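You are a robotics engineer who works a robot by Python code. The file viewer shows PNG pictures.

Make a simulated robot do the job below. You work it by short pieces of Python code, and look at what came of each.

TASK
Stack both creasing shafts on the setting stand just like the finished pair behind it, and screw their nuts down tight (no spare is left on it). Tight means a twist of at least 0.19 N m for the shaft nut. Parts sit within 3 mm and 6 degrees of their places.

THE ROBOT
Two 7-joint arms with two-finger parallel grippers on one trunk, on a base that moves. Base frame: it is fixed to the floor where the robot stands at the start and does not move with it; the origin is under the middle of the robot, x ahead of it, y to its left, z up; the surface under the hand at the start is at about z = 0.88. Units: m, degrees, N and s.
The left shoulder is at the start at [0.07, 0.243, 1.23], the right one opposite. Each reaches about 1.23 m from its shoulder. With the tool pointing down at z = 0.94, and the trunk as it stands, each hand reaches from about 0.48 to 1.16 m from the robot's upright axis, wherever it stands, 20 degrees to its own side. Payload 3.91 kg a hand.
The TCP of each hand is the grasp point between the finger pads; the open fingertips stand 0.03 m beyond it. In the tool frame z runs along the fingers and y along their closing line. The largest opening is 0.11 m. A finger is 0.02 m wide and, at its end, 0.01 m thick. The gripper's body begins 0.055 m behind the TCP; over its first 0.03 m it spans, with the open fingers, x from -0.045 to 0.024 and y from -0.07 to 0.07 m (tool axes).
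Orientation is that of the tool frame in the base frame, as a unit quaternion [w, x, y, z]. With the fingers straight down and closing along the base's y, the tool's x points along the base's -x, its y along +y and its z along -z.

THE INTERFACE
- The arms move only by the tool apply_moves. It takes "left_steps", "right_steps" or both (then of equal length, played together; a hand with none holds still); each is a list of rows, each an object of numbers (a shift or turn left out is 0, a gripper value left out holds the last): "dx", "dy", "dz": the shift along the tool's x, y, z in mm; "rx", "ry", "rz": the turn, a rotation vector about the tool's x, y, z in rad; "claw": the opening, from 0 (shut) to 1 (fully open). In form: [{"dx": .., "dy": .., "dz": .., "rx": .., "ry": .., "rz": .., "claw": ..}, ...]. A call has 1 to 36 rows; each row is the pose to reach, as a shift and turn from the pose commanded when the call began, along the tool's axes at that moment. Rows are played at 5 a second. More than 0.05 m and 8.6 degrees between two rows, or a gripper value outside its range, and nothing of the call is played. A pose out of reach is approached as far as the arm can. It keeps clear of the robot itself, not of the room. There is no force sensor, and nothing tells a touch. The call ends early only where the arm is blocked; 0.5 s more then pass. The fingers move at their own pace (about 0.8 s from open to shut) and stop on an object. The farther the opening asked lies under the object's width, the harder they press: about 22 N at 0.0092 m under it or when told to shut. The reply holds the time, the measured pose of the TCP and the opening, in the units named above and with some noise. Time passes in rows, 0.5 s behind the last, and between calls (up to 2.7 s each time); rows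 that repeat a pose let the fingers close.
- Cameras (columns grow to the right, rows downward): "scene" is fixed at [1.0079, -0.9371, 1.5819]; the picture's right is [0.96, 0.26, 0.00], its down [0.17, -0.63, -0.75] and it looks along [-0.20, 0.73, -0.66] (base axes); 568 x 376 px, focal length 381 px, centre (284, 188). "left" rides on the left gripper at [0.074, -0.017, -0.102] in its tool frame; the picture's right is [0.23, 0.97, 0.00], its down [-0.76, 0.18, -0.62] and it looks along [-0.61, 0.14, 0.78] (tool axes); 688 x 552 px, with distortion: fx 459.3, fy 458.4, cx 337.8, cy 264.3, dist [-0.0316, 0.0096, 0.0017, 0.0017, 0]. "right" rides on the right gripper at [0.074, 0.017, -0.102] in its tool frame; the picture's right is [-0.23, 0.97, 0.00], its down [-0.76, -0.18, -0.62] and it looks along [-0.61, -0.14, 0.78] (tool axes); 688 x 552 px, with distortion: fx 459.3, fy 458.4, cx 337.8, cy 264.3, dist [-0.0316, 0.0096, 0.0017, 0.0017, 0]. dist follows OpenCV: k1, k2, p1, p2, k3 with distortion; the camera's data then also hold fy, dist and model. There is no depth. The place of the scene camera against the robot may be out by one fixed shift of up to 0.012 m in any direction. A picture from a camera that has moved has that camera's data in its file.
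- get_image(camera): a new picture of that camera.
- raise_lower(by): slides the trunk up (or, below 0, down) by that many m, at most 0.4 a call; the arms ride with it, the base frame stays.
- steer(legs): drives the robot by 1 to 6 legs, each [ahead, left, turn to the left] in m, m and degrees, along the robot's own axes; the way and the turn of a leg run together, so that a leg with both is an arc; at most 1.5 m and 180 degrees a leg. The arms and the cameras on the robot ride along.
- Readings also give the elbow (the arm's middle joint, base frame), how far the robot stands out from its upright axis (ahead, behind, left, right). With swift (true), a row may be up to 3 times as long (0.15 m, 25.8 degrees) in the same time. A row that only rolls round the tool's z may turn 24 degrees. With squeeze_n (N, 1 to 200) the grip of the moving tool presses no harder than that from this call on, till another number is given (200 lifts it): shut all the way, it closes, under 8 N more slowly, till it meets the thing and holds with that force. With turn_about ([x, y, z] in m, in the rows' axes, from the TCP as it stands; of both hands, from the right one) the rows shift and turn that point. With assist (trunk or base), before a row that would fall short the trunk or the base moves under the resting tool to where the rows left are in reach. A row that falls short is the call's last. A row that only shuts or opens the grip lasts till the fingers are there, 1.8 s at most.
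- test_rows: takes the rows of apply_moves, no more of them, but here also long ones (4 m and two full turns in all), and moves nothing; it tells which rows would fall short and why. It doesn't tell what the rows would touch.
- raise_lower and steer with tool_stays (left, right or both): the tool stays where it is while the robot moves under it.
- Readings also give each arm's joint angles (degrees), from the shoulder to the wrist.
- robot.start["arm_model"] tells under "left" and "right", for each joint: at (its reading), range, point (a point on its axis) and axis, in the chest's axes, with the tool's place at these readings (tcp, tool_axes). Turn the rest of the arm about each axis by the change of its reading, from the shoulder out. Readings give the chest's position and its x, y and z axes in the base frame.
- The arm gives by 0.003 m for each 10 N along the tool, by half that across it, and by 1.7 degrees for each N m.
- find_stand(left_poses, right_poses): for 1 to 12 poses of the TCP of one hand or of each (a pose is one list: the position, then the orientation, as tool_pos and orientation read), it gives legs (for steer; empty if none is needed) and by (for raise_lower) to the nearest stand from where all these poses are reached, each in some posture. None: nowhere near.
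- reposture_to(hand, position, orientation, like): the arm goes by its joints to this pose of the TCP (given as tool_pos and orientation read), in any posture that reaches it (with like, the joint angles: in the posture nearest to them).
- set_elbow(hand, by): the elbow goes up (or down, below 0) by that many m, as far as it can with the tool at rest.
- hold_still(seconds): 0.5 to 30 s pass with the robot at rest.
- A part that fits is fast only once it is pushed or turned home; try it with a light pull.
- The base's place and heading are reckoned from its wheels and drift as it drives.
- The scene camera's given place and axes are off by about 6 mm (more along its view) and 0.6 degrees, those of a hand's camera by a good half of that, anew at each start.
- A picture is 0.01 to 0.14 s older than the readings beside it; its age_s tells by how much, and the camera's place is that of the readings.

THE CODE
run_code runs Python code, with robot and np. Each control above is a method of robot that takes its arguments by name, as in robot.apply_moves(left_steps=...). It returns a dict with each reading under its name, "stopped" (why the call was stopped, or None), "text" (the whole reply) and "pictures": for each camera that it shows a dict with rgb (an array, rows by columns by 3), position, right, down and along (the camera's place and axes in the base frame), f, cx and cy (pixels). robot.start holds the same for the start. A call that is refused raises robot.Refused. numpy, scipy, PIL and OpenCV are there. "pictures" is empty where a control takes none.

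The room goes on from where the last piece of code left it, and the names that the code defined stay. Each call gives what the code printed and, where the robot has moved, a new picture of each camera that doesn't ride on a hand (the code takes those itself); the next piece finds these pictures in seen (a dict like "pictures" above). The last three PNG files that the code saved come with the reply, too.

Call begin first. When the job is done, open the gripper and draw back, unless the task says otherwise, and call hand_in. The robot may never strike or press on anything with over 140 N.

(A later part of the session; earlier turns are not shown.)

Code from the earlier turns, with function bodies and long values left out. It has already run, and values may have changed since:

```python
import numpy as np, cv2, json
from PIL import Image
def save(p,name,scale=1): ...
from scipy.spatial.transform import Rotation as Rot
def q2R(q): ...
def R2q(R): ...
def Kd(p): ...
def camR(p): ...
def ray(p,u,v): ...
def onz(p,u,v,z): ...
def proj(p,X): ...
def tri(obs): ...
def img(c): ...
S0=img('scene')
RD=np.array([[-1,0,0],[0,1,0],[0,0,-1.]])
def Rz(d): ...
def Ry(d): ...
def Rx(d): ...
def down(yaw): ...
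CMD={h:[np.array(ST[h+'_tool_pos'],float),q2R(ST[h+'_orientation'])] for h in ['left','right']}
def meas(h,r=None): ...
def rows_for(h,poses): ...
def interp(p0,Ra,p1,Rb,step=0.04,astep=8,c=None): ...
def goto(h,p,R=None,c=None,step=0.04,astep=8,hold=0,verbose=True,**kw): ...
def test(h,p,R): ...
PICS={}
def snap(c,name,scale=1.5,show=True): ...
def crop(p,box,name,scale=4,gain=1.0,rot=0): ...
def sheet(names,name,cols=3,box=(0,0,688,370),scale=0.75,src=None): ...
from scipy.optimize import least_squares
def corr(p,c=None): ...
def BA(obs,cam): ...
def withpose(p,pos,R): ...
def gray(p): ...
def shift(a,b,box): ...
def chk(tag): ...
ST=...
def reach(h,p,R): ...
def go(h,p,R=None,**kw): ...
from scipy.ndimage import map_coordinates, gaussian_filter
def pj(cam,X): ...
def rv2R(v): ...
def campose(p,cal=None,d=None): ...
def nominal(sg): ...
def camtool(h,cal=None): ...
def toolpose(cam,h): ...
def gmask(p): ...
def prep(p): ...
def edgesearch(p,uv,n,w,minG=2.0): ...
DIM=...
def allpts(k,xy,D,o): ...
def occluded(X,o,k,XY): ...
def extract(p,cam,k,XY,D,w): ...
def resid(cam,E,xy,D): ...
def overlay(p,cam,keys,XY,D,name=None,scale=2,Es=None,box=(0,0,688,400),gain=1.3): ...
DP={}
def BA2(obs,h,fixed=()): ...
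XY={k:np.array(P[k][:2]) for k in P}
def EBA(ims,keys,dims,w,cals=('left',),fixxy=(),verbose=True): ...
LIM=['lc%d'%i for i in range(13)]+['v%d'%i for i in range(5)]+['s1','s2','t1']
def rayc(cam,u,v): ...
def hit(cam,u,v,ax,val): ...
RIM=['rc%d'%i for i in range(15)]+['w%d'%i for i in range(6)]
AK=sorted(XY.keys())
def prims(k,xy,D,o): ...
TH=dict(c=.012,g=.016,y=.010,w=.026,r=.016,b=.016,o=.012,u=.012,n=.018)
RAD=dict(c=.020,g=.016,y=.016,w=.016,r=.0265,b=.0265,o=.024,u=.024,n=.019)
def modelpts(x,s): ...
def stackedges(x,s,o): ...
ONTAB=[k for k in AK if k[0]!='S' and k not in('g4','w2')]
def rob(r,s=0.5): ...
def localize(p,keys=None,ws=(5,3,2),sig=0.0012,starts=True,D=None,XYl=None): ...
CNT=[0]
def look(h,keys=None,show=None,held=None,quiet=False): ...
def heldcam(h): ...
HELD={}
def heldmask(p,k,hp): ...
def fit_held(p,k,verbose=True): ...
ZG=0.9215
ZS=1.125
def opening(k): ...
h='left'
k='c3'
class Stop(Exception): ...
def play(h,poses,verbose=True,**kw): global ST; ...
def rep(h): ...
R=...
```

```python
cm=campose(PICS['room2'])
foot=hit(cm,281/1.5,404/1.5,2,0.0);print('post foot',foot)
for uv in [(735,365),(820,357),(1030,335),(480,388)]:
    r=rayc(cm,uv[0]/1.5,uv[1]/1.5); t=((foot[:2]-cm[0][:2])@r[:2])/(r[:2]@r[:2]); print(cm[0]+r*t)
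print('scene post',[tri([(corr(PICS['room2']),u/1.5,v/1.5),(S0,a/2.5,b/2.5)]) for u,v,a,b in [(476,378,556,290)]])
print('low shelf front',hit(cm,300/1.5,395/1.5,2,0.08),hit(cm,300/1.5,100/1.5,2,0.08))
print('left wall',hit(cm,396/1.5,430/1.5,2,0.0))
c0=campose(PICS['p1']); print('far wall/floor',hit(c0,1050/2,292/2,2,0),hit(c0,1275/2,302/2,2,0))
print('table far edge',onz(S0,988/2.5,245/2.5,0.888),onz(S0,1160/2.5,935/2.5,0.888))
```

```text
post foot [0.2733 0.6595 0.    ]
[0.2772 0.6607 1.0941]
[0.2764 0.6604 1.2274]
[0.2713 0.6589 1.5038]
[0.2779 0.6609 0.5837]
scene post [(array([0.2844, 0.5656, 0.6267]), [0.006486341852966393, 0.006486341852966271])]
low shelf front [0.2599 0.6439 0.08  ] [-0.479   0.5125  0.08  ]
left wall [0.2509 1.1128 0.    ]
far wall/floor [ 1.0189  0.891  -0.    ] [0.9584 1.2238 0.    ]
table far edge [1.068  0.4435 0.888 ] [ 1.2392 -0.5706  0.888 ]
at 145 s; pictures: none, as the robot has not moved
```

```python
POST=np.array([0.275,0.66])
def elbows(h,p,R):
    sg=1 if h=='left' else -1
    S=np.array(ST['chest position'])+[0.0586,0.2425*sg,0]; W=np.array(p)-R[:,2]*0.19
    a,b=0.542,0.486; d=np.linalg.norm(W-S); u=(W-S)/d; x=(a*a-b*b+d*d)/(2*d); r=np.sqrt(max(a*a-x*x,0))
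    side=np.cross([0,0,1],u)*sg; side/=np.linalg.norm(side); up=np.cross(u,side)*sg
    return [S+u*x+r*(np.cos(t)*side+np.sin(t)*up) for t in np.radians([-15,0,15,30])],S,W
def postclear(p,R):
    E,S,W=elbows('left',p,R); m=9
    for e in E:
        for t in np.linspace(0,1,12): m=min(m,np.linalg.norm((S+(e-S)*t)[:2]-POST))
    return m
def go(h,p,R=None,**kw):
    if R is None: R=CMD[h][1]
    if h=='left':
        m=min(postclear(q,Rq) for q,Rq,_ in interp(CMD[h][0],CMD[h][1],p,R,0.05,20))
        if m<0.165: raise Exception('left elbow near the post: %.3f'%m)
    if not reach(h,p,R): raise Exception('not in reach')
    return goto(h,p,R,**kw)
print(elbows('left',*CMD['left'])[0],ST['left_elbow'],postclear(*CMD['left']),postclear([0.652,0.256,1.164],down(0)))
go('right',[0.62,-0.42,1.25],down(10))
print(postclear([0.90,0.20,1.22],down(0)))
go('left',[0.90,0.20,1.22],down(0))
for k in ['c3','y4','r2','y3']:
    for yaw in (0,20): print(k,yaw,reach('right',[*XY[k],1.13],down(yaw)),reach('right',[*XY[k],ZG],down(yaw)))
```

```text
[array([0.5116, 0.552 , 1.2036]), array([0.4937, 0.5697, 1.3066]), array([0.4704, 0.5603, 1.4097]), array([0.4431, 0.5244, 1.5057])] [0.462, 0.5805, 1.3984] 0.19977307546576314 0.08585972843249974
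right t 148.4 pos [ 0.6178 -0.418   1.2488] err [-2.2  2.  -1.2] gap 0.11 q [112.9, 72.4, -92.0, 118.1, -74.8, 103.6, -142.8] elbow [0.2538, -0.7469, 1.3164] out [0.724, 0.27, 0.666, 0.834]
0.26063126314231516
left t 150.3 pos [0.8996 0.1956 1.2222] err [-0.4 -4.4  2.2] gap 0.1101 q [110.3, 35.2, -102.5, 81.2, 106.3, -91.6, 44.2] elbow [0.5089, 0.5244, 1.3941] out [0.957, 0.27, 0.614, 0.834]
c3 0 True True
c3 20 True True
y4 0 True True
y4 20 True True
r2 0 True True
r2 20 True True
y3 0 True True
y3 20 True True
at 150 s; pictures: scene
```

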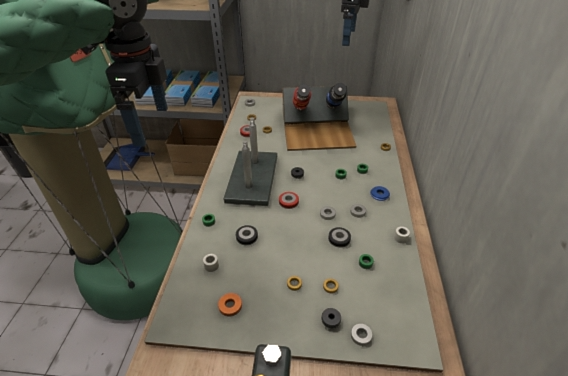

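```python
h='right';k='c1'
go(h,[*XY[k],ZS+0.02],down(0),c=opening(k),verbose=False)
go(h,[*XY[k],0.955],hold=2)
L=look(h,show='o0.png')
```

```text
right t 154.6 pos [ 0.9359 -0.2362  0.9546] err [ 0.7  0.2 -0.4] gap 0.0584 q [90.5, 36.0, -100.3, 77.6, -88.1, 80.0, -138.5] elbow [0.5278, -0.5322, 1.2386] out [0.997, 0.27, 0.618, 0.622]
 loc: true-cmd [ 0.98  0.62 -0.42] d [-0.6  0.2 -0.7] sd [0.2  0.22 0.31] med 0.17 n 76 ['c1', 'c2'] rot [-0.28 -0.08 -0.12]
at 155 s; pictures: scene, o0.png
```

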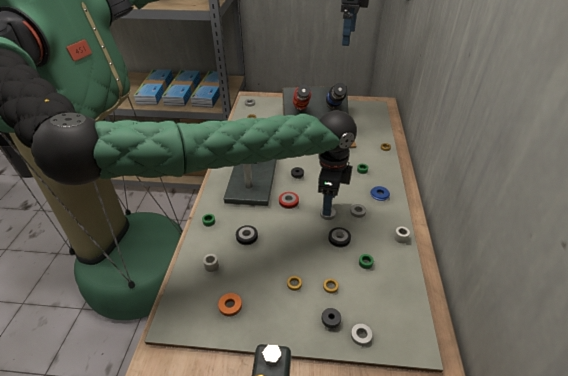

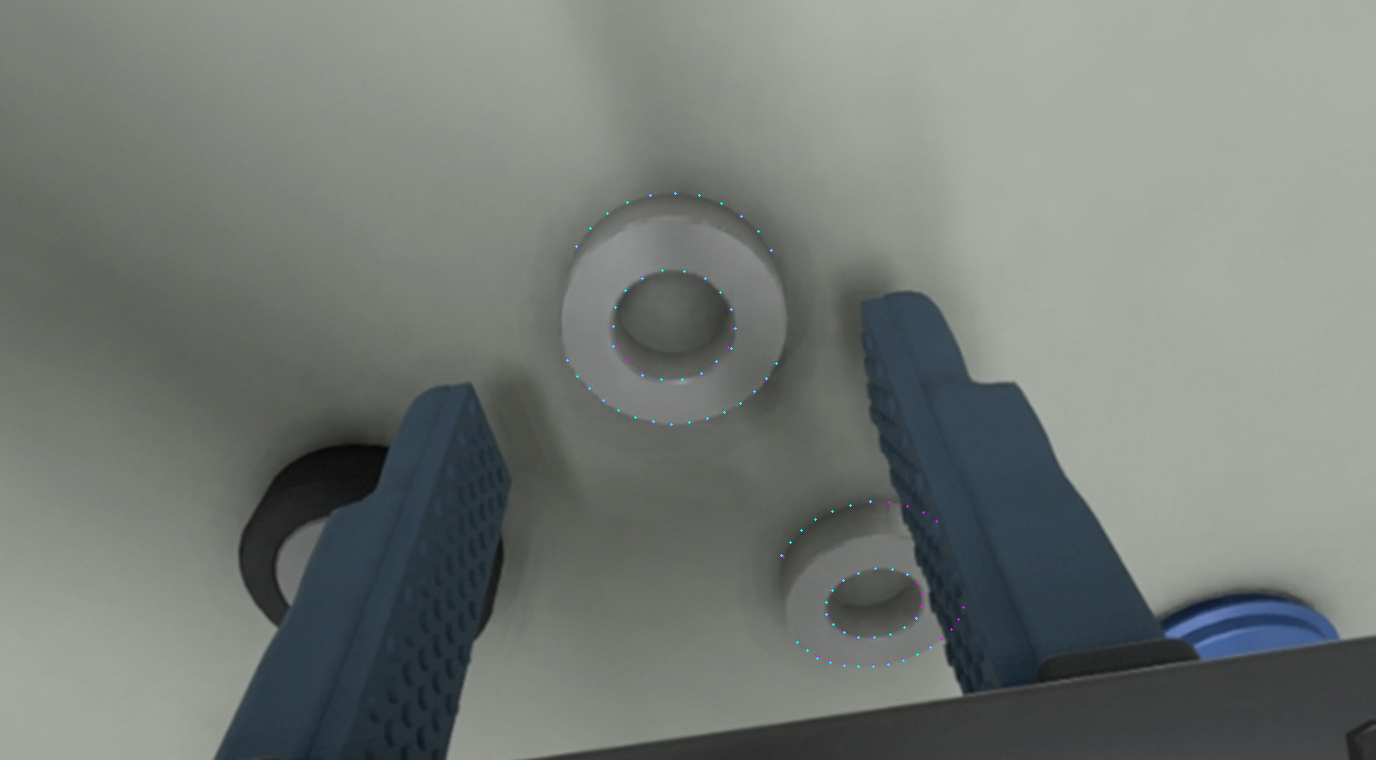

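```python
def servo(h,L,target,Rt=None,hold=1,step=0.02,c=None,verbose=False):
    p=CMD[h][0]+(np.array(target)-L['pos'])
    R=CMD[h][1] if Rt is None else Rt@L['R'].T@CMD[h][1]
    return goto(h,p,R,c=c,step=step,hold=hold,verbose=verbose)
servo(h,L,[*XY[k],0.925],down(0))
L=look(h);print(L['pos']-[*XY[k],0])
servo(h,L,[*XY[k],ZG])
L=look(h,show='o0.png');print(L['pos']-[*XY[k],0])
```

```text
loc: true-cmd [ 0.21  1.59 -0.4 ] d [ 0.1 -0.6  0.2] sd [0.21 0.2  0.31] med 0.12 n 52 ['c1', 'c2'] rot [ 0.03  0.2  -0.22]
[-0.0008  0.001   0.925 ]
 loc: true-cmd [-0.39  2.44 -0.3 ] d [-0.1  0.   0.5] sd [0.28 0.2  0.39] med 0.28 n 40 ['c1'] rot [-0.05  0.21 -0.22]
[-0.0006  0.0008  0.9216]
at 156 s; pictures: scene, o0.png
```

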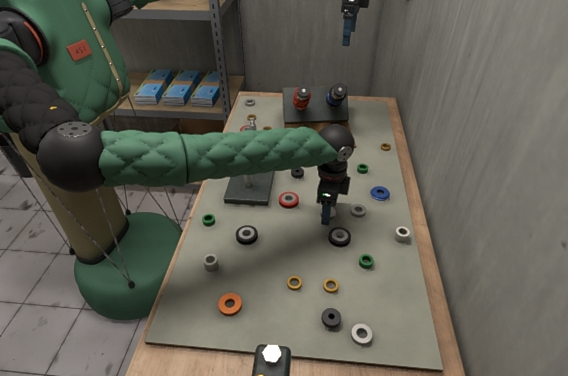

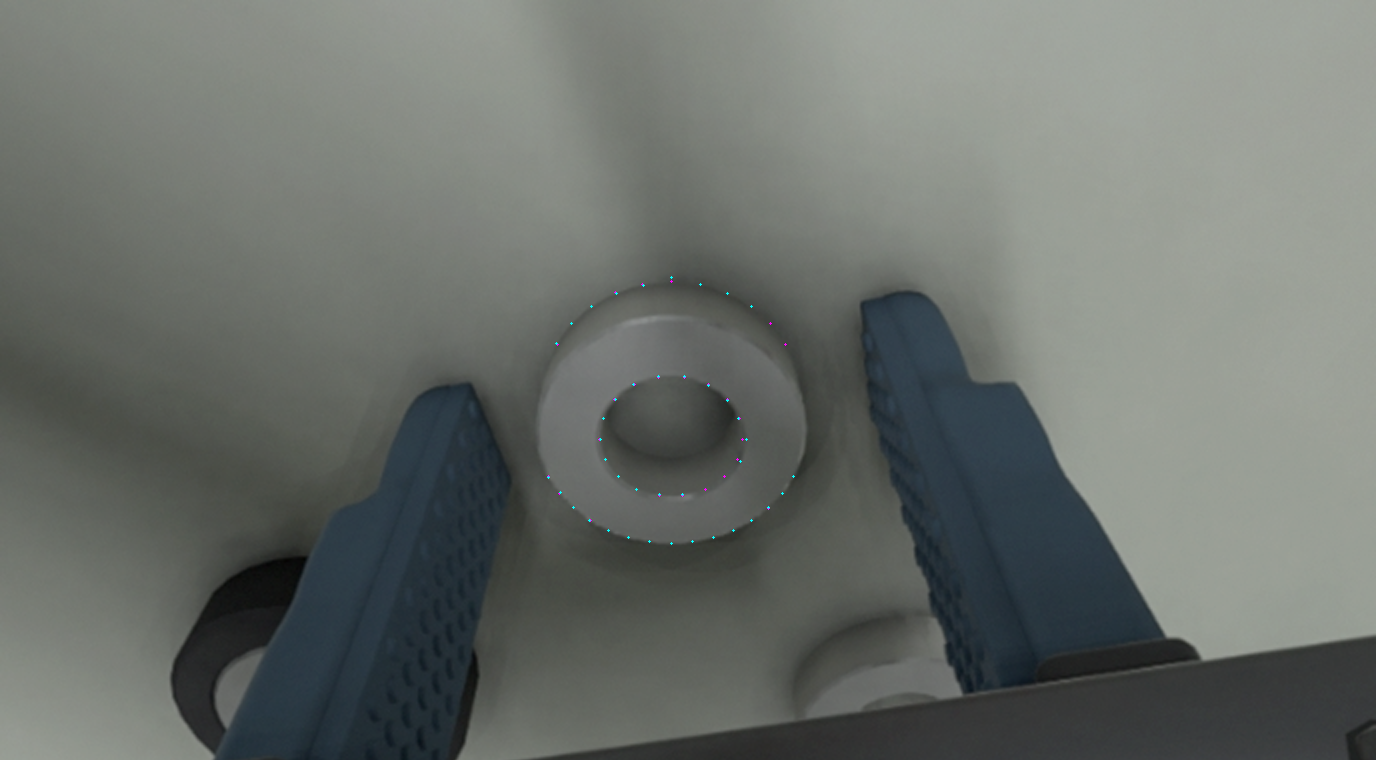

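```python
def grip(h,c,**kw):
    return play(h,[(CMD[h][0],CMD[h][1],c)],verbose=False,**kw)
off=L['R']@RD  # yaw frame
e=off.T@np.array([*(XY[k]-L['pos'][:2]),DIM['zt']-L['pos'][2]]); HELD[h]=np.array([e[0],0,e[2]])
grip(h,0.0); print(ST[h+'_finger_gap'])
ONTAB.remove(k)
goto(h,CMD[h][0]+[0,0,0.03],step=0.015,hold=1)
L=look(h,held=k,show='o0.png')
```

```text
0.0366
right t 158.6 pos [ 0.9341 -0.2368  0.9502] err [-0.9  1.2 -1.7] gap 0.0366 q [91.0, 36.3, -101.2, 78.2, -87.5, 79.1, -138.2] elbow [0.5244, -0.5342, 1.2377] out [0.995, 0.27, 0.617, 0.625]
 held c1 [  1.34  -0.4  -28.86] med 0.13 n 37 change [ 0.59 -0.4   0.  ]
 loc: true-cmd [-1.39  2.7  -2.91] d [ 0.5 -0.  -0.3] sd [0.35 0.36 0.4 ] med 0.19 n 28 ['b2', 'c2'] rot [-0.12 -0.12 -0.2 ]
at 159 s; pictures: scene, o0.png
```

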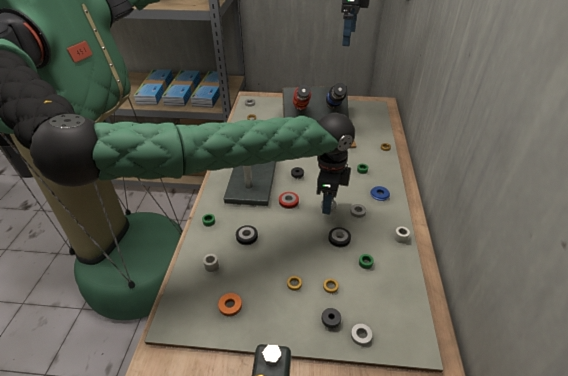

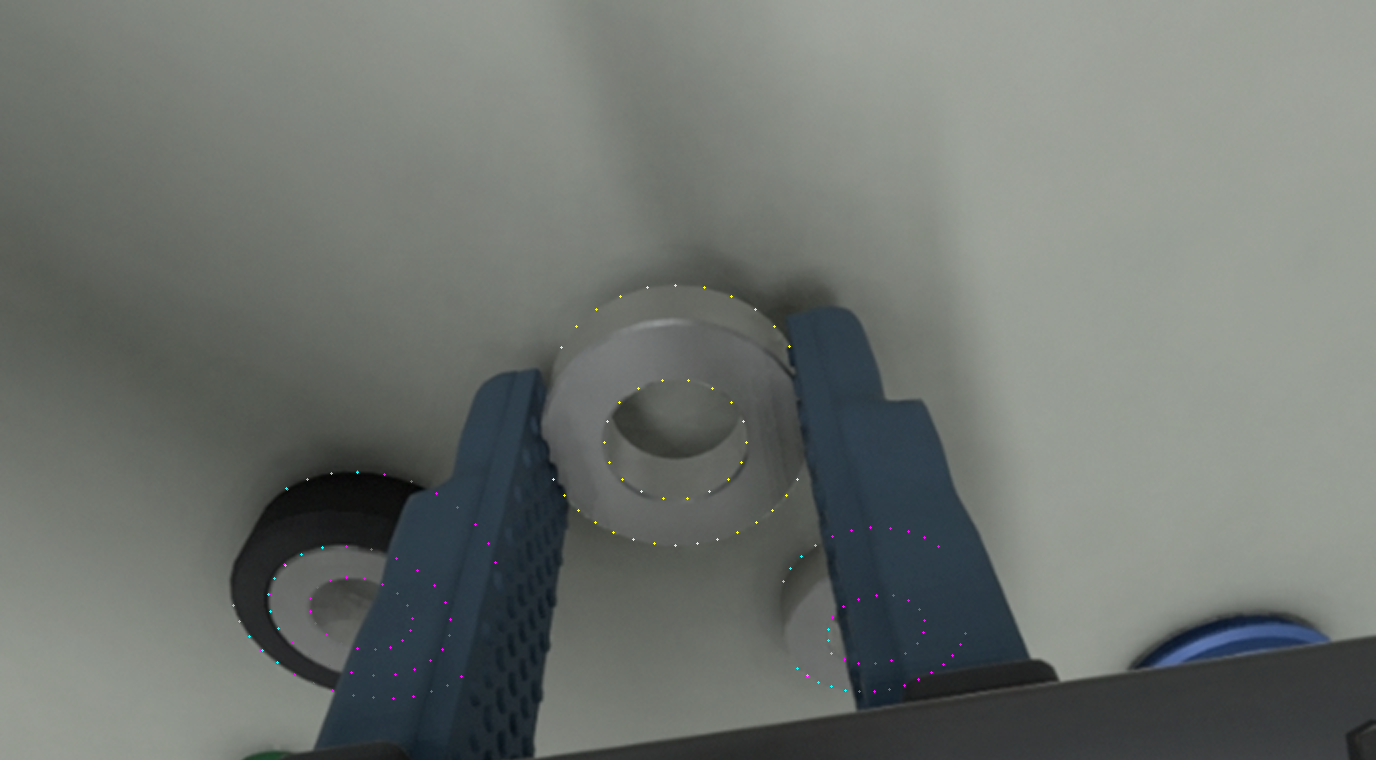

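```python
def tcp_for(h,s,zb,yaw):
    o=Rz(yaw)@HELD[h]; return np.array([XY[s][0]-o[0],XY[s][1]-o[1],zb-o[2]])
def ringpos(h,L): return L['pos']+L['R']@RD@HELD[h]
s='SR';yaw=0
go(h,[*CMD[h][0][:2],ZS],verbose=False)
T=tcp_for(h,s,DIM['ztop']+0.008,yaw)
go(h,[T[0],T[1],ZS],down(yaw),verbose=False)
goto(h,T,step=0.02,hold=2)
L=look(h,held=k,show='o0.png'); print('ring-shaft',(ringpos(h,L)-[*XY[s],DIM['ztop']])*1000)
```

```text
right t 163.8 pos [ 0.7043 -0.2021  1.096 ] err [-4.5  1.5 -1.1] gap 0.0366 q [101.9, 50.0, -97.8, 114.7, -83.2, 87.6, -115.8] elbow [0.4378, -0.6347, 1.3063] out [0.958, 0.27, 0.615, 0.718]
 held c1 [  1.38  -0.4  -28.89] med 0.11 n 31 change [ 0.04  0.   -0.03]
 loc: true-cmd [-4.62  1.72 -1.67] d [-0.   0.1 -0.6] sd [0.15 0.19 0.17] med 0.17 n 261 ['SL', 'SR', 'b1', 'b2', 'g1', 'g2', 'n1', 'y1'] rot [ 0.2  -0.1  -0.16]
ring-shaft [-4.5357  1.8217  6.304 ]
at 164 s; pictures: scene, o0.png
```

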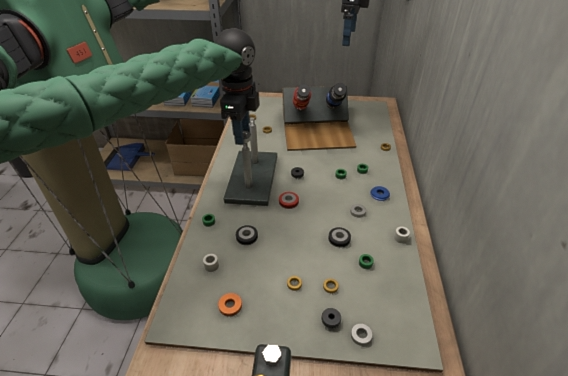

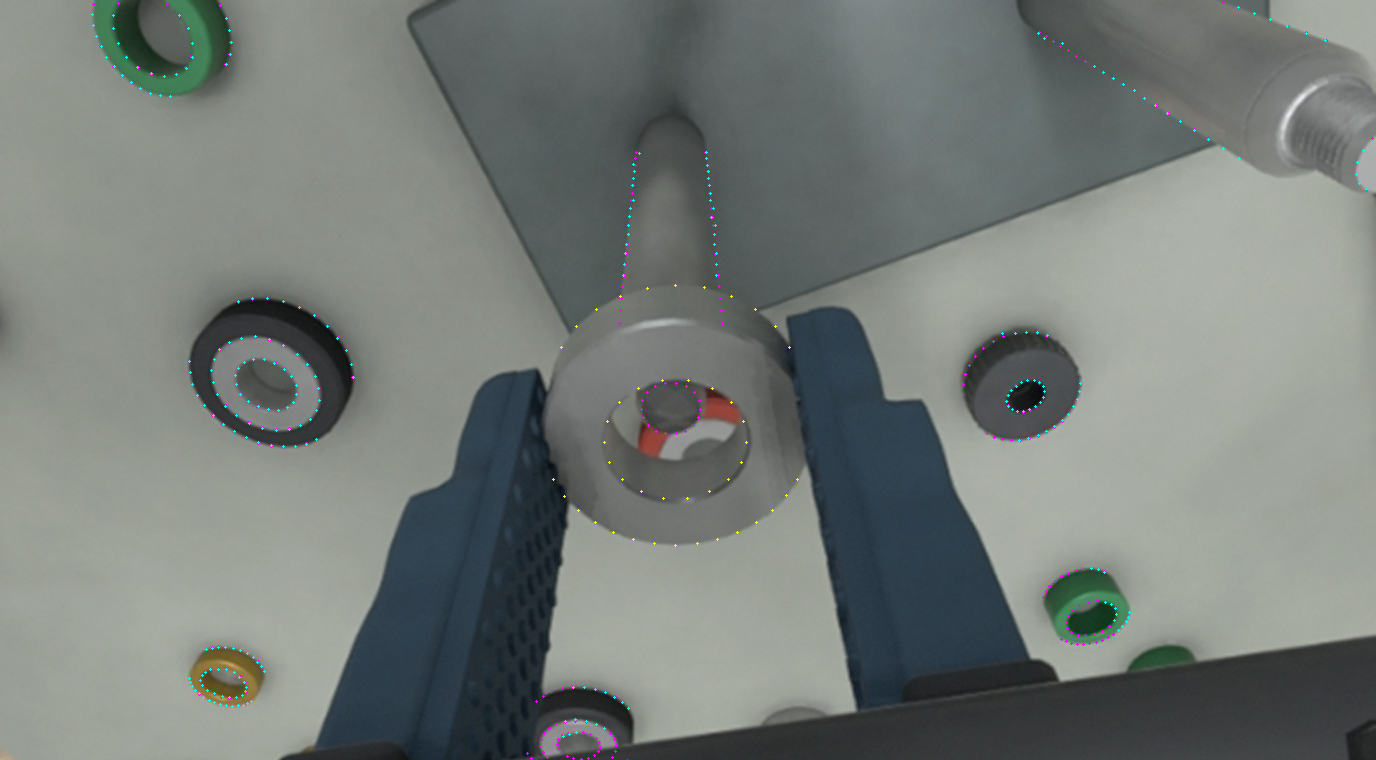

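```python
def ringservo(h,L,s,zb,Rt=None,**kw):
    R=L['R'] if Rt is None else Rt
    return servo(h,L,np.array([*XY[s],zb])-R@RD@HELD[h],Rt,**kw)
def rs(h,L,s):
    e=(ringpos(h,L)-[*XY[s],DIM['ztop']])*1000; print('  ring-shaft',np.round(e,2),'tilt',np.round(np.degrees(L['R'][:2,2]),2)); return e
ringservo(h,L,s,DIM['ztop']+0.004,down(yaw),hold=2)
L=look(h,held=k); e=rs(h,L,s)
if np.hypot(*e[:2])<2:
    ringservo(h,L,s,DIM['ztop']-0.013,hold=2,step=0.01)
    L=look(h,held=k,show='o0.png'); e=rs(h,L,s)
```

```text
held c1 [  1.38  -0.45 -28.86] med 0.10 n 34 change [ 0.01 -0.06  0.03]
 loc: true-cmd [-2.76  2.07 -0.74] d [ 0.  -0.2 -1. ] sd [0.18 0.17 0.22] med 0.17 n 260 ['SL', 'SR', 'b1', 'b2', 'g1', 'g2', 'n1', 'y1'] rot [-0.07 -0.25 -0.32]
  ring-shaft [1.94 0.15 4.96] tilt [ 0.15 -0.27]
 held c1 [  1.38  -0.41 -28.87] med 0.18 n 34 change [ 0.    0.05 -0.01]
 loc: true-cmd [-2.56  1.06 -1.81] d [-0.4 -1.2  0.9] sd [0.17 0.18 0.2 ] med 0.18 n 234 ['SL', 'SR', 'b1', 'g1', 'g2', 'n1', 'y1'] rot [-0.09 -0.22 -0.31]
  ring-shaft [  0.19  -0.97 -14.08] tilt [ 0.12 -0.28]
at 166 s; pictures: scene, o0.png
```

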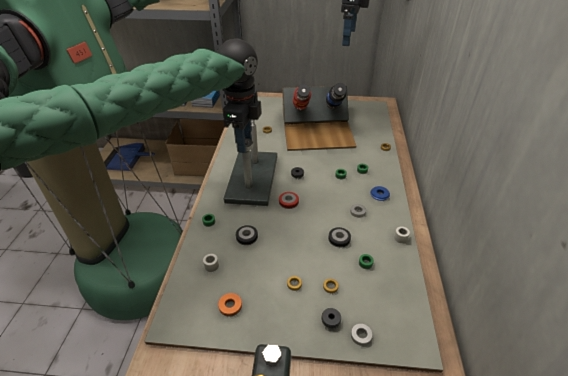

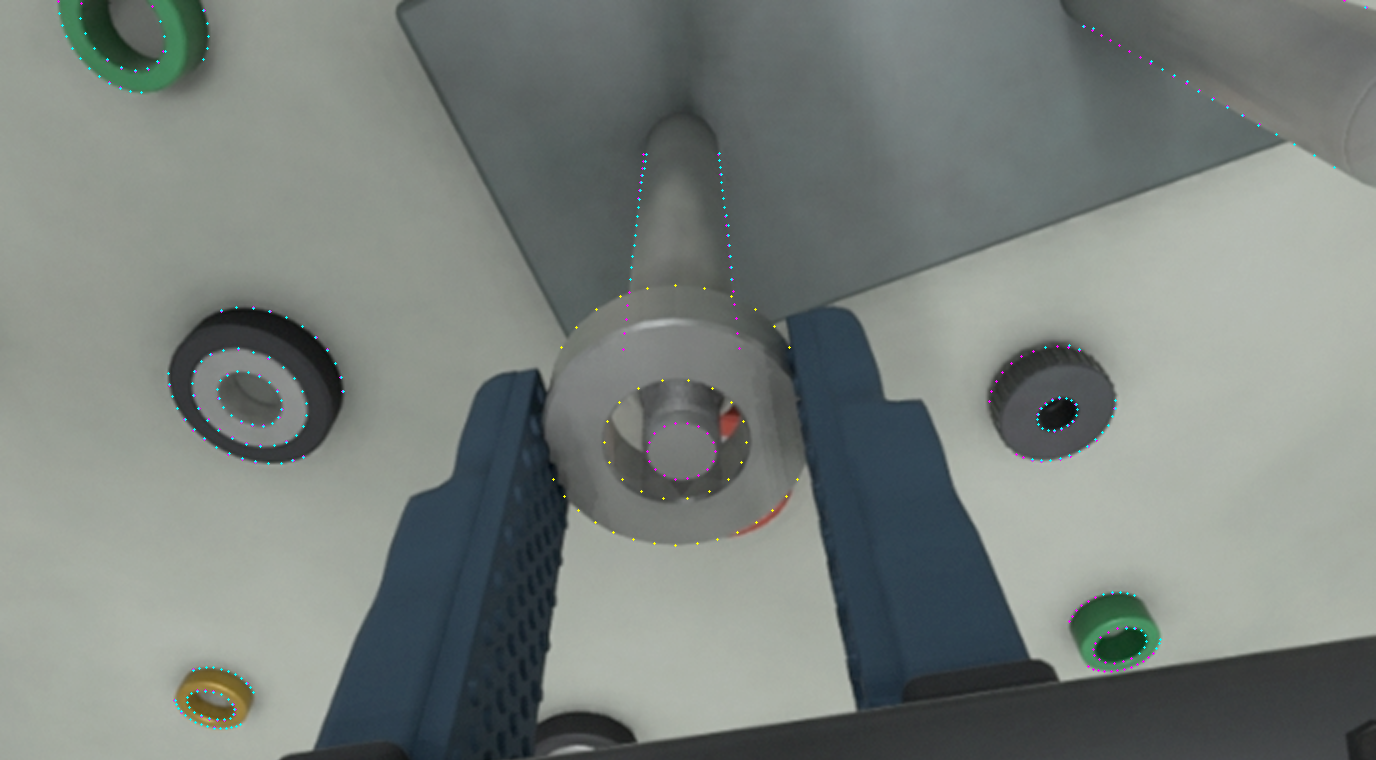

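```python
ringservo(h,L,s,DIM['ztop']-0.036,hold=1,step=0.005)
L=look(h,held=k); e=rs(h,L,s)
if abs(e[2]+36)<3:
    ringservo(h,L,s,1.013+HELD[h][2],hold=1,step=0.008)
    L=look(h,held=k,show='o0.png'); e=rs(h,L,s); print(L['pos'])
```

```text
held c1 [  1.4   -0.37 -29.04] med 0.21 n 31 change [ 0.01  0.04 -0.17]
 loc: true-cmd [-2.05  1.15 -3.12] d [ 0.3 -1.   0. ] sd [0.13 0.13 0.13] med 0.18 n 219 ['SL', 'SR', 'b1', 'g1', 'n1', 'y1'] rot [-0.08 -0.22 -0.31]
  ring-shaft [  0.52   0.12 -37.48] tilt [ 0.12 -0.28]
 held c1 [  1.42  -0.36 -28.99] med 0.15 n 28 change [0.02 0.01 0.05]
 loc: true-cmd [-1.92  1.43 -2.72] d [-0.3  0.5  1.1] sd [0.25 0.13 0.19] med 0.26 n 127 ['SR', 'b1', 'g1', 'n1'] rot [-0.07 -0.19 -0.31]
  ring-shaft [  0.14   0.3  -75.79] tilt [ 0.09 -0.26]
[ 0.7088 -0.2032  1.0134]
at 169 s; pictures: scene, o0.png
```

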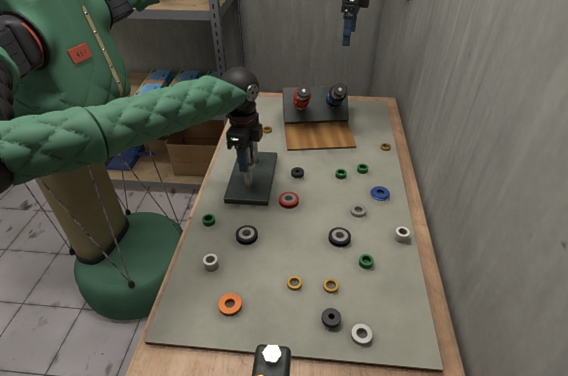

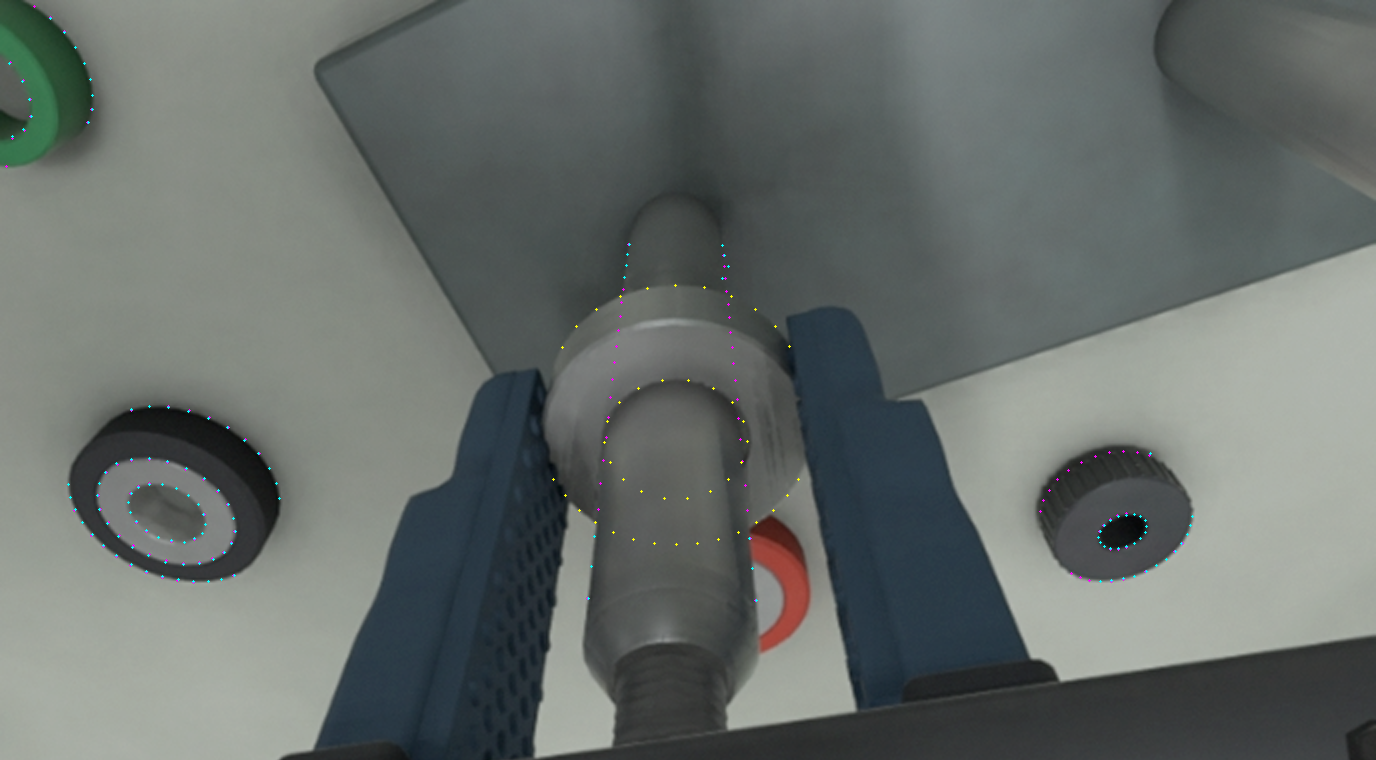

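```python
grip(h,opening(k))
ST=robot.hold_still(seconds=0.5)
goto(h,[*CMD[h][0][:2],ZS],step=0.03,hold=1)
STACK={'SL':[],'SR':[]}
STACK[s].append(k); XY[k]=XY[s].copy(); DIM['z0_'+k]=DIM['zpl']; DIM['zb'+s]=DIM['zpl']+0.012
L=look(h,keys=['SL','SR']+ONTAB+[k],show='o0.png')
```

```text
right t 171.4 pos [ 0.7091 -0.2045  1.1237] err [-1.7  0.1 -1.3] gap 0.0579 q [102.5, 49.8, -95.9, 113.8, -82.0, 90.0, -116.3] elbow [0.4378, -0.6321, 1.3162] out [0.957, 0.27, 0.616, 0.716]
 loc: true-cmd [-2.96  0.88 -1.2 ] d [-0.5  0.5  0.7] sd [0.12 0.16 0.15] med 0.17 n 343 ['SL', 'SR', 'b1', 'b2', 'c2', 'g1', 'r1', 'c1'] rot [-0.   -0.22 -0.32]
at 171 s; pictures: scene, o0.png
```

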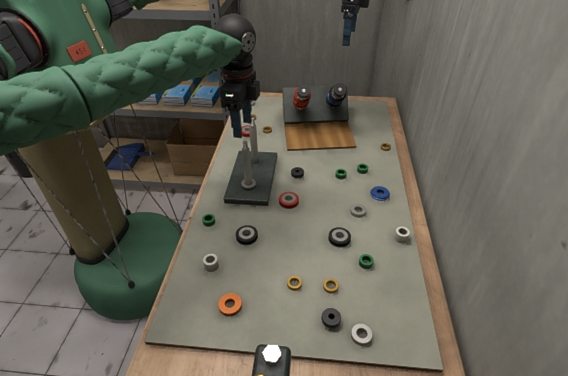

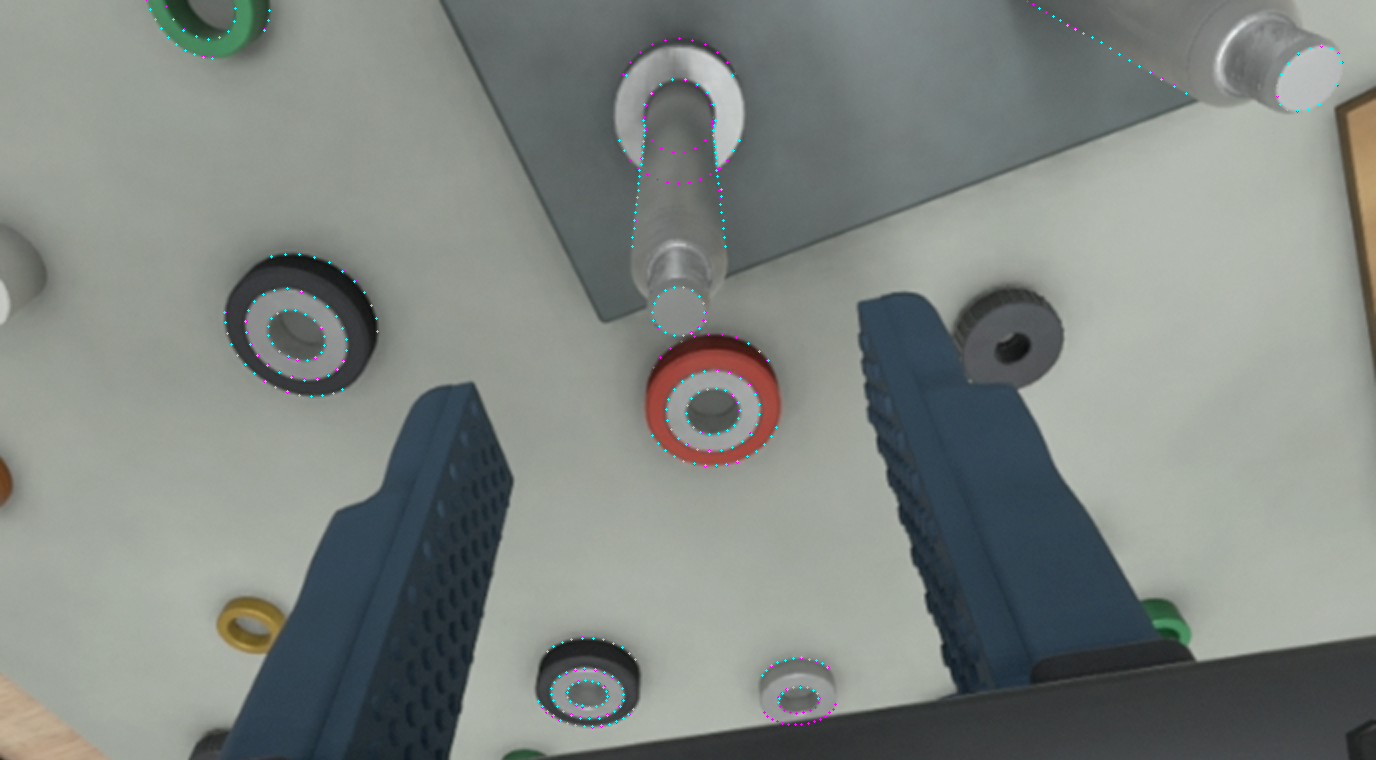

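```python
_prims=prims
def plate_edges(xy,D):
    a=D['pla']; ex=np.array([np.cos(a),np.sin(a),0]); ey=np.array([-np.sin(a),np.cos(a),0]); c=np.array([xy[0],xy[1],D['zple']])
    return [(c+s*ex*D['plw'],ey,D['pll'],s*ex,24) for s in(1,-1)]+[(c+s*ey*D['pll'],ex,D['plw'],s*ey,14) for s in(1,-1)]
def prims(k,xy,D,o):
    if k=='PL':
        return [('e',m+np.linspace(-l+.006,l-.006,n)[:,None]*t,np.tile(t,(n,1))) for m,t,l,nn,n in plate_edges(xy,D)]
    return _prims(k,xy,D,o)
USESTACK=[True]
def occluded(X,o,k,XY):
    bad=np.zeros(len(X),bool); d=X-o
    if k=='PL': bad|=np.concatenate([np.full(n,(o-m)@nn>-0.01) for m,t,l,nn,n in plate_edges(XY['PL'],DIM)])
    cyl=[(s,0.0135,1.061,0.91) for s in('SL','SR') if s!=k]
    if USESTACK[0]:
        for s in STACK:
            for q in STACK[s]:
                if q!=k and not (k in STACK[s] and DIM['z0_'+q]<DIM['z0_'+k]): cyl.append((s,RAD[q[0]]+0.003,DIM['z0_'+q]+TH[q[0]],DIM['z0_'+q]))
    for s,r,z1,z0 in cyl:
        if s not in XY: continue
        c=np.array(XY[s][:2])-o[:2]; t=(d[:,:2]@c)/(d[:,:2]**2).sum(1)
        ta=(z1-o[2])/d[:,2]; tb=np.minimum((z0-o[2])/d[:,2],0.985)
        tt=np.clip(t,ta,np.maximum(ta,tb)); q=o+d*tt[:,None]
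        bad|=(np.linalg.norm(q[:,:2]-XY[s][:2],axis=1)<r)&(tb>ta)
    return bad
XY['PL']=(XY['SL']+XY['SR'])/2; v=XY['SL']-XY['SR']
DIM.update(pla=np.arctan2(v[1],v[0])-np.pi/2,plw=0.06,pll=0.115,zple=0.9125)
for n,uv in [('s1',(651,154)),('s1',(519,450)),('s1',(349,410)),('s1',(428,80))]:
    X=hit(campose(PICS[n],None,DP[n]),uv[0]/1.5,uv[1]/1.5,2,0.9125); print(Rz(-np.degrees(DIM['pla']))@(X-[*XY['PL'],0]))
```

```text
[0.0588 0.1086 0.9125]
[ 0.0605 -0.1089  0.9125]
[-0.0587 -0.1089  0.9125]
[-0.058   0.1088  0.9125]
at 171 s; pictures: none, as the robot has not moved
```

```python
DIM.update(plw=0.0595,pll=0.1093)
USESTACK[0]=False
keep=dict(DIM); XYc1=XY['c1'].copy(); DIM.pop('zbSR')
ks=['PL','SL','SR']+ONTAB
for w in (2.5,2): Es=EBA(LIM+RIM,ks,['pla','plw','pll','zple','ztop','zt'],w,cals=('left','right'))
DIM['zbSR']=keep['zbSR']; USESTACK[0]=True
print(XY['PL'],XY['SL'],XY['SR'])
for k in ONTAB+['c1']:
    if 'h'+k in DIM and k!='n2': pass
TH=dict(c=.012,g=.015,y=.009,w=.025,r=.016,b=.016,o=.012,u=.012,n=.018)
def landmarks(): return ['PL','SL','SR']+ONTAB
def stacktop(s): return DIM['z0_'+STACK[s][-1]]+TH[STACK[s][-1][0]] if STACK[s] else 0.9135
def pick(h,k,yaw,zs=ZS,via=None):
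    print('--- pick',k,h)
    if CMD[h][0][2]<zs-0.005: go(h,[*CMD[h][0][:2],zs],verbose=False)
    for v in via or []: go(h,[*v,zs],verbose=False)
    go(h,[*XY[k],zs],down(yaw),c=opening(k),verbose=False)
    go(h,[*XY[k],0.955],hold=2,step=0.03)
    L=look(h,keys=landmarks()); assert L['info'] and k in L['info']['keys'] and L['info']['med']<0.4
    servo(h,L,[*XY[k],0.9255],down(yaw),step=0.015,hold=2)
    for it in range(4):
        L=look(h,keys=[k],quiet=True); e=L['pos']-[*XY[k],ZG]; print('  at part',np.round(e*1000,2),'med %.2f'%L['info']['med'])
        if np.hypot(*e[:2])<0.0016 and -0.0014<e[2]<0.0008: break
        servo(h,L,[*XY[k],ZG],hold=2)
    else:
        L=look(h,keys=[k],quiet=True); e=L['pos']-[*XY[k],ZG]; print('  at part',np.round(e*1000,2))
        assert np.hypot(*e[:2])<0.003 and -0.003<e[2]<0.002
    e=(L['R']@RD).T@np.array([*(XY[k]-L['pos'][:2]),DIM['zt']-L['pos'][2]]); HELD[h]=np.array([e[0],0,e[2]])
    grip(h,0.0); gap=ST[h+'_finger_gap']; print('  gap',gap)
    assert abs(gap-(2*RAD[k[0]]-0.003))<(0.004 if k[0]!='u' else 0.007)
    ONTAB.remove(k)
    goto(h,CMD[h][0]+[0,0,0.03],step=0.015,verbose=False)
    go(h,[*CMD[h][0][:2],zs],verbose=False)
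    assert ST[h+'_finger_gap']>gap-0.002
def place(h,k,s,yaw,zs=ZS,via=None,show='o0.png'):
    print('--- place',k,s)
    T=tcp_for(h,s,DIM['ztop']+0.010,yaw)
    for v in via or []: go(h,[*v,zs],verbose=False)
    go(h,[T[0],T[1],zs],down(yaw),verbose=False)
    goto(h,T,step=0.02,hold=2,verbose=False)
    L=look(h,keys=landmarks(),held=k); e=rs(h,L,s)
    assert L['info']['med']<0.4 and L['p']['heldmed']<0.45
    for it in range(4):
        ringservo(h,L,s,DIM['ztop']+0.004,down(yaw) if it==0 else None,hold=2)
        L=look(h,keys=landmarks(),held=k,quiet=True); e=rs(h,L,s)
        if np.hypot(*e[:2])<1.6: break
    ringservo(h,L,s,DIM['ztop']-0.012,hold=2,step=0.008)
    for it in range(4):
        L=look(h,keys=landmarks(),held=k,quiet=True,show='h_'+show); e=rs(h,L,s)
        if np.hypot(*e[:2])<1.2: break
        ringservo(h,L,s,DIM['ztop']-0.013,hold=2)
    assert np.hypot(*e[:2])<2 and abs(e[2]+12.5)<4
    hp0=HELD[h].copy()
    zend=max(1.013+HELD[h][2],stacktop(s)+0.002)
    z1=max(DIM['ztop']-0.036,zend)
    ringservo(h,L,s,z1,hold=1,step=0.005)
    L=look(h,keys=landmarks(),held=k,quiet=True); e=rs(h,L,s)
    assert abs(e[2]-(z1-DIM['ztop'])*1000)<3.5 and np.abs(HELD[h]-hp0).max()<0.002
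    if zend<z1-0.002:
        ringservo(h,L,s,zend,hold=1,step=0.008)
        L=look(h,keys=landmarks(),held=k,quiet=True); e=rs(h,L,s)
    release(h,k,s,zs,show)
def release(h,k,s,zs=ZS,show='o0.png'):
    global ST
    grip(h,opening(k)); ST=robot.hold_still(seconds=0.5)
    z0=stacktop(s); STACK[s].append(k); XY[k]=XY[s].copy(); DIM['z0_'+k]=z0; DIM['zb'+s]=z0+TH[k[0]]
    goto(h,[*CMD[h][0][:2],zs],step=0.03,hold=1,verbose=False)
    L=look(h,keys=landmarks(),quiet=True)
    overlay(L['p'],L['cam'],landmarks()+[k],XY,DIM,show,2,box=(0,0,688,380))
    print('  stack',s,STACK[s],'top',round(stacktop(s),4))
pick('right','g1',0)
place('right','g1','SR',0)
```

```text
n 11986 med 0.15011520061927056 rms 0.33239385296628654 pose sd [0.6864 0.6352 0.5291 0.0415 0.0463 0.0428]
left [-4.3187  2.1011  3.0741] [-0.3996 -0.204   0.003 ] cam in tool [  69.5501  -20.3947 -100.9091]
right [-0.3352 -1.6339  5.5249] [-0.1117  0.3238 -0.2939] cam in tool [ 71.9614  16.1784 -96.6638]
{'pla': 162.19, 'plw': 59.8, 'pll': 109.76, 'zple': 912.32, 'ztop': 1060.21, 'zt': 892.75}
n 11968 med 0.15054856335851946 rms 0.30519825721191773 pose sd [0.6868 0.6343 0.5305 0.0414 0.0463 0.0423]
left [-4.3171  2.0959  3.0765] [-0.3989 -0.204   0.0029] cam in tool [  69.553   -20.3938 -100.904 ]
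right [-0.3348 -1.6395  5.5339] [-0.1116  0.3238 -0.2946] cam in tool [ 71.9601  16.1785 -96.6532]
{'pla': 162.17, 'plw': 59.8, 'pll': 109.76, 'zple': 912.3, 'ztop': 1060.19, 'zt': 892.74}
[ 0.7012 -0.1497] [ 0.6924 -0.0953] [ 0.7102 -0.204 ]
--- pick g1 right
right t 174.5 pos [ 0.6477 -0.3376  0.9512] err [-0.5  1.6 -3.8] gap 0.0495 q [91.7, 65.4, -102.9, 120.6, -95.9, 79.7, -124.2] elbow [0.3264, -0.7185, 1.2408] out [0.957, 0.27, 0.615, 0.808]
 loc: true-cmd [-0.91  0.8  -4.68] d [ 0.8 -0.6 -0.3] sd [0.18 0.2  0.26] med 0.20 n 80 ['b1', 'g1', 'w1'] rot [-0.17 -0.05 -0.27]
  at part [0.52 1.42 5.44] med 0.12
  at part [-0.   -0.4  -0.05] med 0.13
  gap 0.0303
--- place g1 SR
 held g1 [  0.17  -0.35 -28.24] med 0.11 n 34 change [ 0.18 -0.35  0.47]
 loc: true-cmd [-3.24  3.38 -3.52] d [0. 0. 0.] sd [0.23 0.18 0.3 ] med 0.35 n 264 ['PL', 'SL', 'SR', 'b1', 'g2', 'n1', 'y1'] rot [ 0.09 -0.09 -0.07]
  ring-shaft [-3.02  3.07  6.95] tilt [0.09 0.09]
 held g1 [  0.27  -0.35 -28.35] med 0.14 n 33 change [ 0.1   0.   -0.11]
  ring-shaft [-0.58 -0.5   3.63] tilt [0.11 0.1 ]
 held g1 [  0.19  -0.38 -28.25] med 0.18 n 33 change [-0.08 -0.03  0.1 ]
  ring-shaft [  1.11  -0.99 -11.58] tilt [0.07 0.09]
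 held g1 [  0.16  -0.39 -28.22] med 0.18 n 33 change [-0.03 -0.01  0.04]
  ring-shaft [  0.52   0.57 -12.19] tilt [0.12 0.1 ]
 held g1 [  0.12  -0.45 -28.23] med 0.21 n 30 change [-0.05 -0.06 -0.01]
  ring-shaft [ -0.3   -0.53 -35.92] tilt [0.06 0.1 ]
 held g1 [  0.08  -0.33 -28.06] med 0.18 n 26 change [-0.04  0.12  0.17]
  ring-shaft [  0.54   0.14 -75.83] tilt [0.09 0.04]
  stack SR ['c1', 'g1'] top 0.941
at 189 s; pictures: scene, h_o0.png, o0.png
```

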